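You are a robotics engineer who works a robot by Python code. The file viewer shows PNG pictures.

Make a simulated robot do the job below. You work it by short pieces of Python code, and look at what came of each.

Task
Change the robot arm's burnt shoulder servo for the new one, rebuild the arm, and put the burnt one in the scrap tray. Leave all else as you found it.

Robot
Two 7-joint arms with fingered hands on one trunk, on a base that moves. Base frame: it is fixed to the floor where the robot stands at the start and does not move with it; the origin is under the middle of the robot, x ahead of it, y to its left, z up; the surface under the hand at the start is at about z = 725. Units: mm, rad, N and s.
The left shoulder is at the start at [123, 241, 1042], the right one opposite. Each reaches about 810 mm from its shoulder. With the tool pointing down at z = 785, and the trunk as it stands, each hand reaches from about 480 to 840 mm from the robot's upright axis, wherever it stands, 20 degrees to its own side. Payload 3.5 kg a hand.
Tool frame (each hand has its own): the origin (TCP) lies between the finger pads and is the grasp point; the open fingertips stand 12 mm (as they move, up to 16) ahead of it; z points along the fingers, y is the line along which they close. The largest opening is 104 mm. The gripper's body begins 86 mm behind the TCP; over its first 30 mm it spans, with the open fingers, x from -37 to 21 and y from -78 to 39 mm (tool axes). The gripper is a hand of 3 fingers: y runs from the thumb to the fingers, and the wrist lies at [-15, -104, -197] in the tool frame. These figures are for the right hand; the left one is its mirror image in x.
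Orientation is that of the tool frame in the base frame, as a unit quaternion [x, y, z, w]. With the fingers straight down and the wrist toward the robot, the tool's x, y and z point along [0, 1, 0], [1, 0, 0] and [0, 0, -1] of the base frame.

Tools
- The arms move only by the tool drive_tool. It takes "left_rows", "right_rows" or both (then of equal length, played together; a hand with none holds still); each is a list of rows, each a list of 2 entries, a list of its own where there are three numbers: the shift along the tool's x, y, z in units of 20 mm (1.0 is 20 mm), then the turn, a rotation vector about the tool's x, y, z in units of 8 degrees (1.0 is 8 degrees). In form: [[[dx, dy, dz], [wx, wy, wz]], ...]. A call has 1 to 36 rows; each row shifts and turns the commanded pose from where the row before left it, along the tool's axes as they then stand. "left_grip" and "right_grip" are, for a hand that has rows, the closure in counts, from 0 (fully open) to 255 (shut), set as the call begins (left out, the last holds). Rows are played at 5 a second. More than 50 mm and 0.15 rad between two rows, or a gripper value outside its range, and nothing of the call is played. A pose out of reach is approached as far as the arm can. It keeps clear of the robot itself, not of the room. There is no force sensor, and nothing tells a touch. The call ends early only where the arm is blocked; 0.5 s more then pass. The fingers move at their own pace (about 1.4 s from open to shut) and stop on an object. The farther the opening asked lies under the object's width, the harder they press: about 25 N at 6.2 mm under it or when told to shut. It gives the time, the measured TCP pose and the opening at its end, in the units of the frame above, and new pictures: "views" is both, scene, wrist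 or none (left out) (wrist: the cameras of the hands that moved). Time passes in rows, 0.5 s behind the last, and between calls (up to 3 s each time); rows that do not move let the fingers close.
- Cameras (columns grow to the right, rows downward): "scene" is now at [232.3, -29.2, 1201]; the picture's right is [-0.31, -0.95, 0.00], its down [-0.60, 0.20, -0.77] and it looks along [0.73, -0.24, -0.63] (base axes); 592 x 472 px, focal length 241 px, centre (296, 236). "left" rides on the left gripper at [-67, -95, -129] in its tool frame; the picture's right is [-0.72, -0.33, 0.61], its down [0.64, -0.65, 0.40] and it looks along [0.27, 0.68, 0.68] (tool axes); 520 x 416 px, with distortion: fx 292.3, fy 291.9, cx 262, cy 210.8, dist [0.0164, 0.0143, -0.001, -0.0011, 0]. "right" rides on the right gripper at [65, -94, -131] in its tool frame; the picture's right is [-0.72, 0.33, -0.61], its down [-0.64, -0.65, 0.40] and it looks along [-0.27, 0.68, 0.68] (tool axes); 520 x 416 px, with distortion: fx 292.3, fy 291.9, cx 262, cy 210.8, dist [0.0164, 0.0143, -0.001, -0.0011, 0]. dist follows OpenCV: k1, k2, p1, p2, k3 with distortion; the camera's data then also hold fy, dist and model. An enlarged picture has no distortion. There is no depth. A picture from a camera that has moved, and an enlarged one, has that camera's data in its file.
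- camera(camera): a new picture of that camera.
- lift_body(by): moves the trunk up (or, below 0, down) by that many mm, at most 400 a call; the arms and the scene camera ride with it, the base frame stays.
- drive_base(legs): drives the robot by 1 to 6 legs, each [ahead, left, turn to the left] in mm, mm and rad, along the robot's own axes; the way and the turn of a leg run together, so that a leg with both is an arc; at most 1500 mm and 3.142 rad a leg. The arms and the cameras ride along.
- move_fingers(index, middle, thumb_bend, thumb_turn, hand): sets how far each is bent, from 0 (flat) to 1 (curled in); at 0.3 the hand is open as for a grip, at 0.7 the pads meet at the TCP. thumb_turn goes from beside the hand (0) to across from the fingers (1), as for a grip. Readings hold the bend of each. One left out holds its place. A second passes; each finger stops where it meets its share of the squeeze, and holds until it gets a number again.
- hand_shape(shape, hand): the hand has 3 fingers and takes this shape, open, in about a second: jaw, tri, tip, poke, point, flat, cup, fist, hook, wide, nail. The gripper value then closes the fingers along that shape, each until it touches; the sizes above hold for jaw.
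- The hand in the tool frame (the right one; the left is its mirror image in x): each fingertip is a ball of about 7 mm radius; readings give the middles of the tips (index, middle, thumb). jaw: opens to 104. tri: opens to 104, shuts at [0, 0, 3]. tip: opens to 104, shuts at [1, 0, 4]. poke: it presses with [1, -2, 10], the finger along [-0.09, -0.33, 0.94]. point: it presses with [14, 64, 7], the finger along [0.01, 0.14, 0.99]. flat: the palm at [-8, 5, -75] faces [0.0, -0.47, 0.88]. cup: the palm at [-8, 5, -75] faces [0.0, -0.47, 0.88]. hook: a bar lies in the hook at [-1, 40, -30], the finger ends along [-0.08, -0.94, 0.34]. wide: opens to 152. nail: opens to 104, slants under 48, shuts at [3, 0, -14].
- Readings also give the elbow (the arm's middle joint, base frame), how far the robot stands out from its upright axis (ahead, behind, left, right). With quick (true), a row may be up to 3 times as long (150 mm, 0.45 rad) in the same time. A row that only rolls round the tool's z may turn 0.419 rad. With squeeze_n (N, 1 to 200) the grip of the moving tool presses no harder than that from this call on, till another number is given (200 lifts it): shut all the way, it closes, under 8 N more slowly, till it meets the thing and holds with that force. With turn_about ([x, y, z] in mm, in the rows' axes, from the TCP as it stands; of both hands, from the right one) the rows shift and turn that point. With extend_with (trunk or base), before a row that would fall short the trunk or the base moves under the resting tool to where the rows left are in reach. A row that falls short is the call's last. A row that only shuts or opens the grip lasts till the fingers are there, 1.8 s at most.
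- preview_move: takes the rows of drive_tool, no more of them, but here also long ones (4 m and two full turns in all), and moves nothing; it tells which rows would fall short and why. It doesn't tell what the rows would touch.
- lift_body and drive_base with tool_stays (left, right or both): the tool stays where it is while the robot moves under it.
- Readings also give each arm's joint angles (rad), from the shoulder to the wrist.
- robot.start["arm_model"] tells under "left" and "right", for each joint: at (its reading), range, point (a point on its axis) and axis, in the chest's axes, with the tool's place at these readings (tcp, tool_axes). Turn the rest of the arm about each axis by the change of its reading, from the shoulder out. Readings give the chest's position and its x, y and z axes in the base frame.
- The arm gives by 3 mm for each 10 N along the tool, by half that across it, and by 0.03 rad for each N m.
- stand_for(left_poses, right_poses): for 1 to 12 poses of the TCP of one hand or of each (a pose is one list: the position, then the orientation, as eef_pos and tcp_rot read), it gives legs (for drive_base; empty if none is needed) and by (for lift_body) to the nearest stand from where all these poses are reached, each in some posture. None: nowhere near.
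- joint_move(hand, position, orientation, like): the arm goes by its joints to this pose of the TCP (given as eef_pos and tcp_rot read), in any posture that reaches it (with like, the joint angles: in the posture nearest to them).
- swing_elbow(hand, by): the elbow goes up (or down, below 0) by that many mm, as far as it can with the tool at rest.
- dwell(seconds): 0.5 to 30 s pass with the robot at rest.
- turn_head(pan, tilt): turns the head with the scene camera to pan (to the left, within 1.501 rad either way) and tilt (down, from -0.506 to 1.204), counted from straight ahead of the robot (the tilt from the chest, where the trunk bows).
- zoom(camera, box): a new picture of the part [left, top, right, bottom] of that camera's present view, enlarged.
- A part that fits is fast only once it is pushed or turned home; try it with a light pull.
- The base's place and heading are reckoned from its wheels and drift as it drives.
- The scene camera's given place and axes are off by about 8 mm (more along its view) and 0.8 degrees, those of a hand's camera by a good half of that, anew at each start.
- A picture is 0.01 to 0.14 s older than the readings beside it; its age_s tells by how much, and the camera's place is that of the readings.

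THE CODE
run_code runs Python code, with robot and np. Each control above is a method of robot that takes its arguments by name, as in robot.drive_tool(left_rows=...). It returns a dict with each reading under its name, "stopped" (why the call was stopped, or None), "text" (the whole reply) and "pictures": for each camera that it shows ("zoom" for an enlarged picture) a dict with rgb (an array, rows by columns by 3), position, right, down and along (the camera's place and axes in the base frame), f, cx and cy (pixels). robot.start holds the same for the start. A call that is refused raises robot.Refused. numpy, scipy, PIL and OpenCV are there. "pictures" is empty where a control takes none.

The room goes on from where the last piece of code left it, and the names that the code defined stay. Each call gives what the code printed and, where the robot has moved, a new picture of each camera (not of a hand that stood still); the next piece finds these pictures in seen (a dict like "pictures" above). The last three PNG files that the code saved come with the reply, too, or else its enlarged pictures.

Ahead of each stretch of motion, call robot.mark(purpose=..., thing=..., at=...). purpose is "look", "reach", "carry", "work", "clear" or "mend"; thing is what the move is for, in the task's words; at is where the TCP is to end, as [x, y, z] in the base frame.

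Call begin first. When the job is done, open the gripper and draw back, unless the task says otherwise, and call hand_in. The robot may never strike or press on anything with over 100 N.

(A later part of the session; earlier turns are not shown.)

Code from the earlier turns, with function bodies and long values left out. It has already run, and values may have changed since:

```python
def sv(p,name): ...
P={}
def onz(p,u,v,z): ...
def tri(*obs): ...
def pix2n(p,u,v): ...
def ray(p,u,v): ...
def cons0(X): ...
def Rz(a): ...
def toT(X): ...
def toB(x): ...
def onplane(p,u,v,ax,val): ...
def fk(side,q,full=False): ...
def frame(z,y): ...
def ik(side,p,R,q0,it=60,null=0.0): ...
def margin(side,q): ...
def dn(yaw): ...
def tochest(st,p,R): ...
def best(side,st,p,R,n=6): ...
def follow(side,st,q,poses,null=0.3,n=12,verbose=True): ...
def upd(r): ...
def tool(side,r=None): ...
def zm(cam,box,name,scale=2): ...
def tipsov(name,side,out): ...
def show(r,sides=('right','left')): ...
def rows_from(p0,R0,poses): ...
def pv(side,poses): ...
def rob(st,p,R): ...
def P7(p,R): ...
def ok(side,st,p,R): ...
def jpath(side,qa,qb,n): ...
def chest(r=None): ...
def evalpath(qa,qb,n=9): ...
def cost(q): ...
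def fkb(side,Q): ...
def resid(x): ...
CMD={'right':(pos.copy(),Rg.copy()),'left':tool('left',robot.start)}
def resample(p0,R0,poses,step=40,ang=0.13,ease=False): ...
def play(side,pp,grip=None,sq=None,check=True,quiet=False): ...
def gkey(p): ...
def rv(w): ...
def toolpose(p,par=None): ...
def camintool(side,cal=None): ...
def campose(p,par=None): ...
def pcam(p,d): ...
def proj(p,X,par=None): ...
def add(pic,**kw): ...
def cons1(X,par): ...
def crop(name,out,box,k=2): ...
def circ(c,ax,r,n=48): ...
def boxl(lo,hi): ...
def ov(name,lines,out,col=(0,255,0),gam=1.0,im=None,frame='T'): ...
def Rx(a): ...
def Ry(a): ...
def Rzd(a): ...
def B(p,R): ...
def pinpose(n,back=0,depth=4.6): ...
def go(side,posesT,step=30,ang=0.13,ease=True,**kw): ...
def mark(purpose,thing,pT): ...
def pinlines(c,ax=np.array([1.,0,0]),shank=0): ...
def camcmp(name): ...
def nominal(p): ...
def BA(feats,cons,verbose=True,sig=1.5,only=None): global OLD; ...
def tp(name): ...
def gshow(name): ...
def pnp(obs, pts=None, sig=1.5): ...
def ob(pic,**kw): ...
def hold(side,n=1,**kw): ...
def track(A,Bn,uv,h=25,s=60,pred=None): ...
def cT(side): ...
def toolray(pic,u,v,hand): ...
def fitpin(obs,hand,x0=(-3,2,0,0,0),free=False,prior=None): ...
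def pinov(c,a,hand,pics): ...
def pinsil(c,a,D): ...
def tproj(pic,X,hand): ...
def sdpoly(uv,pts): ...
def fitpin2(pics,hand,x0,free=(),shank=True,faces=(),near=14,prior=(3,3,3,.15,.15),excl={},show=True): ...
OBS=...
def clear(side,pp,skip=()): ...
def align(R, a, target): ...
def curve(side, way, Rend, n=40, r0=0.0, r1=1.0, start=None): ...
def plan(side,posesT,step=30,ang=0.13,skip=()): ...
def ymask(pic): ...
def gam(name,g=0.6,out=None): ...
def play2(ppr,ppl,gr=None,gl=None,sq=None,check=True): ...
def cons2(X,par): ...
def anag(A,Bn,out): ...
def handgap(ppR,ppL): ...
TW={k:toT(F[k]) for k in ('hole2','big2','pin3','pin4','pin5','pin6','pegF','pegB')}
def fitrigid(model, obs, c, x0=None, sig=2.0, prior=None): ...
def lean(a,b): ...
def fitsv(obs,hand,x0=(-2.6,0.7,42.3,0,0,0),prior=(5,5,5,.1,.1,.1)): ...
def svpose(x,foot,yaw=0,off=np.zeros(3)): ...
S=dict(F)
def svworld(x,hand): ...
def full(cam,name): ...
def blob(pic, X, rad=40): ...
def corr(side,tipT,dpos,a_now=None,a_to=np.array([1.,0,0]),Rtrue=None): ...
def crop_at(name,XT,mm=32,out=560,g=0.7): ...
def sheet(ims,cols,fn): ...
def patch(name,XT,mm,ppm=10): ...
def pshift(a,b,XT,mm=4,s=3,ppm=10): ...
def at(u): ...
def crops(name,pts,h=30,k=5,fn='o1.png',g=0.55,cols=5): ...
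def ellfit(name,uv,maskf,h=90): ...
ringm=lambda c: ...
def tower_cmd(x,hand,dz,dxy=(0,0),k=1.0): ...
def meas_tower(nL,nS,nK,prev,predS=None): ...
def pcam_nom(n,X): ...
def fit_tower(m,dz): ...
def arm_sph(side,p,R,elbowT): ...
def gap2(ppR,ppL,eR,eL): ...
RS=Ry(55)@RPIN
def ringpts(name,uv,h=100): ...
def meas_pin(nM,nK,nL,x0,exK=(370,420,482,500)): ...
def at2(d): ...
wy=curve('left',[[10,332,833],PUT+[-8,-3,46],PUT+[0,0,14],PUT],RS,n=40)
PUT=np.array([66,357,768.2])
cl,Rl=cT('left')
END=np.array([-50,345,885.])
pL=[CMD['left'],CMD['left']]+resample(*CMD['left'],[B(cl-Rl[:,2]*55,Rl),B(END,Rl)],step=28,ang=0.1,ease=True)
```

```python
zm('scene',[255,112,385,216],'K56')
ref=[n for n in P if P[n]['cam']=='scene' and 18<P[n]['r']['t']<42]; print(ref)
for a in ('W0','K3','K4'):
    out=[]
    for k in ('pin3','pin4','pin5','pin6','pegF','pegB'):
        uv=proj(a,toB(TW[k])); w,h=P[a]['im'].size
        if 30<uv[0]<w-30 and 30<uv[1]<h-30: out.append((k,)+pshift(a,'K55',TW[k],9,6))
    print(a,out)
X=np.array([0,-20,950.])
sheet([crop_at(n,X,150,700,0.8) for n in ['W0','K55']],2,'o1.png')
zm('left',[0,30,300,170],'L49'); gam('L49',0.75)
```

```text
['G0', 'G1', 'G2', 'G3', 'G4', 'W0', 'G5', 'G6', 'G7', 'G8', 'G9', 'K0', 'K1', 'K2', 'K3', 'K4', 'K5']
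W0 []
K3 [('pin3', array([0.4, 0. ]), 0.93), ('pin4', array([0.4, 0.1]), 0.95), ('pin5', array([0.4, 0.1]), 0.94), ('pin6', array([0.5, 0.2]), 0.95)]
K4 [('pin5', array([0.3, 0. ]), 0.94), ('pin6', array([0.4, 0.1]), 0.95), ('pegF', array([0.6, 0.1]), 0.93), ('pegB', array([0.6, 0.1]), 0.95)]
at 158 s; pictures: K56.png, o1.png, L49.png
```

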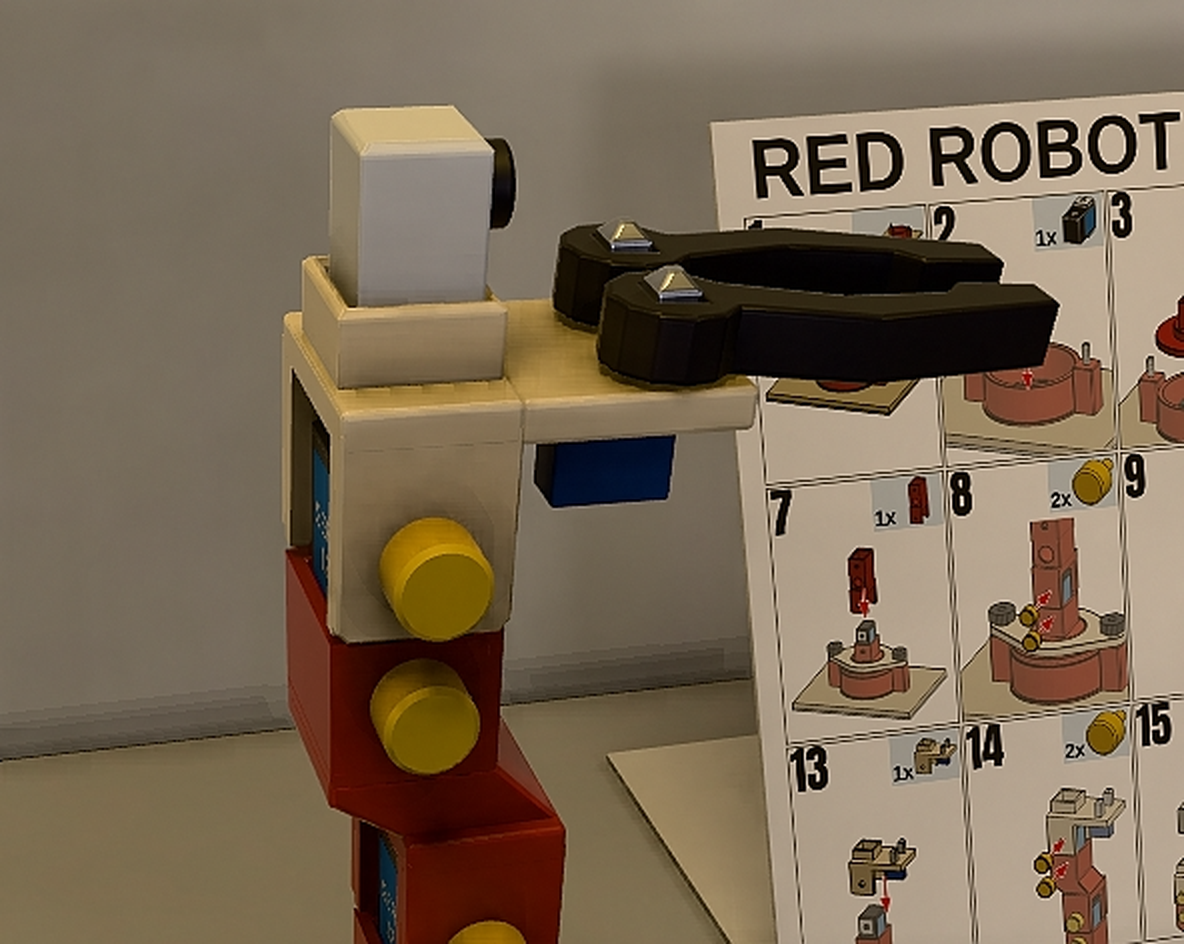

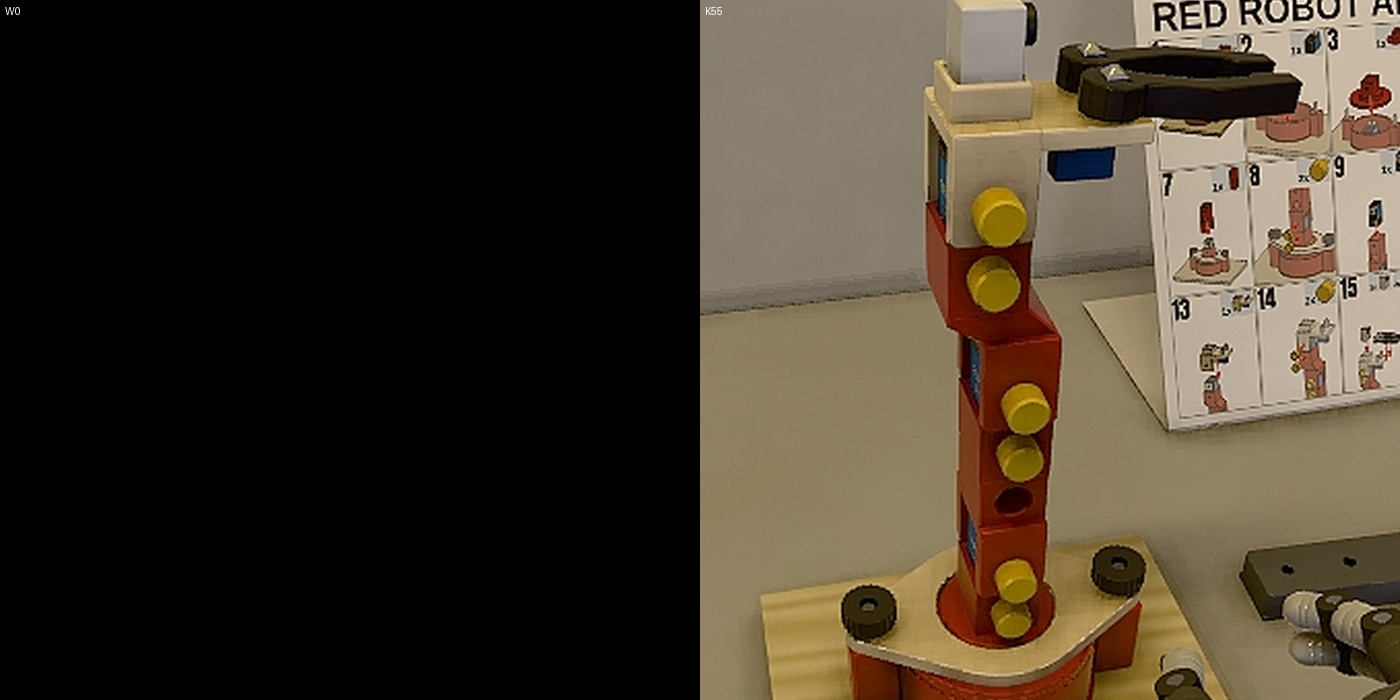

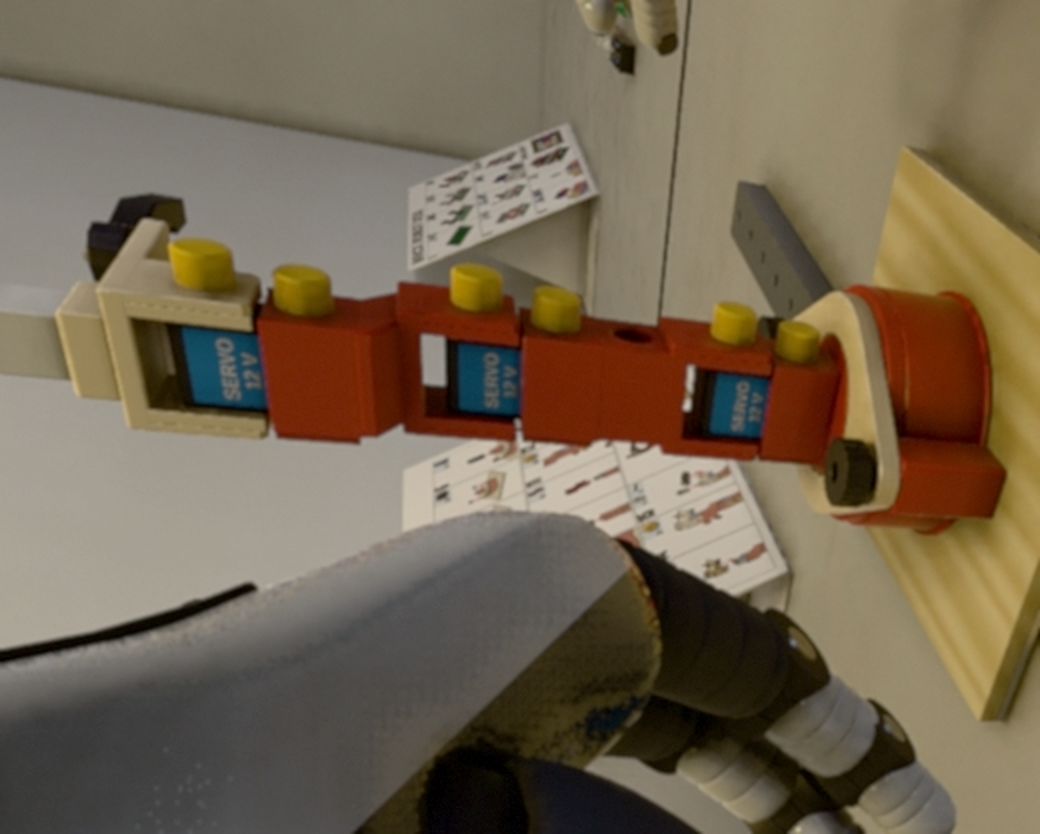

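Request:
hand_in()

```text
Handed in.
```

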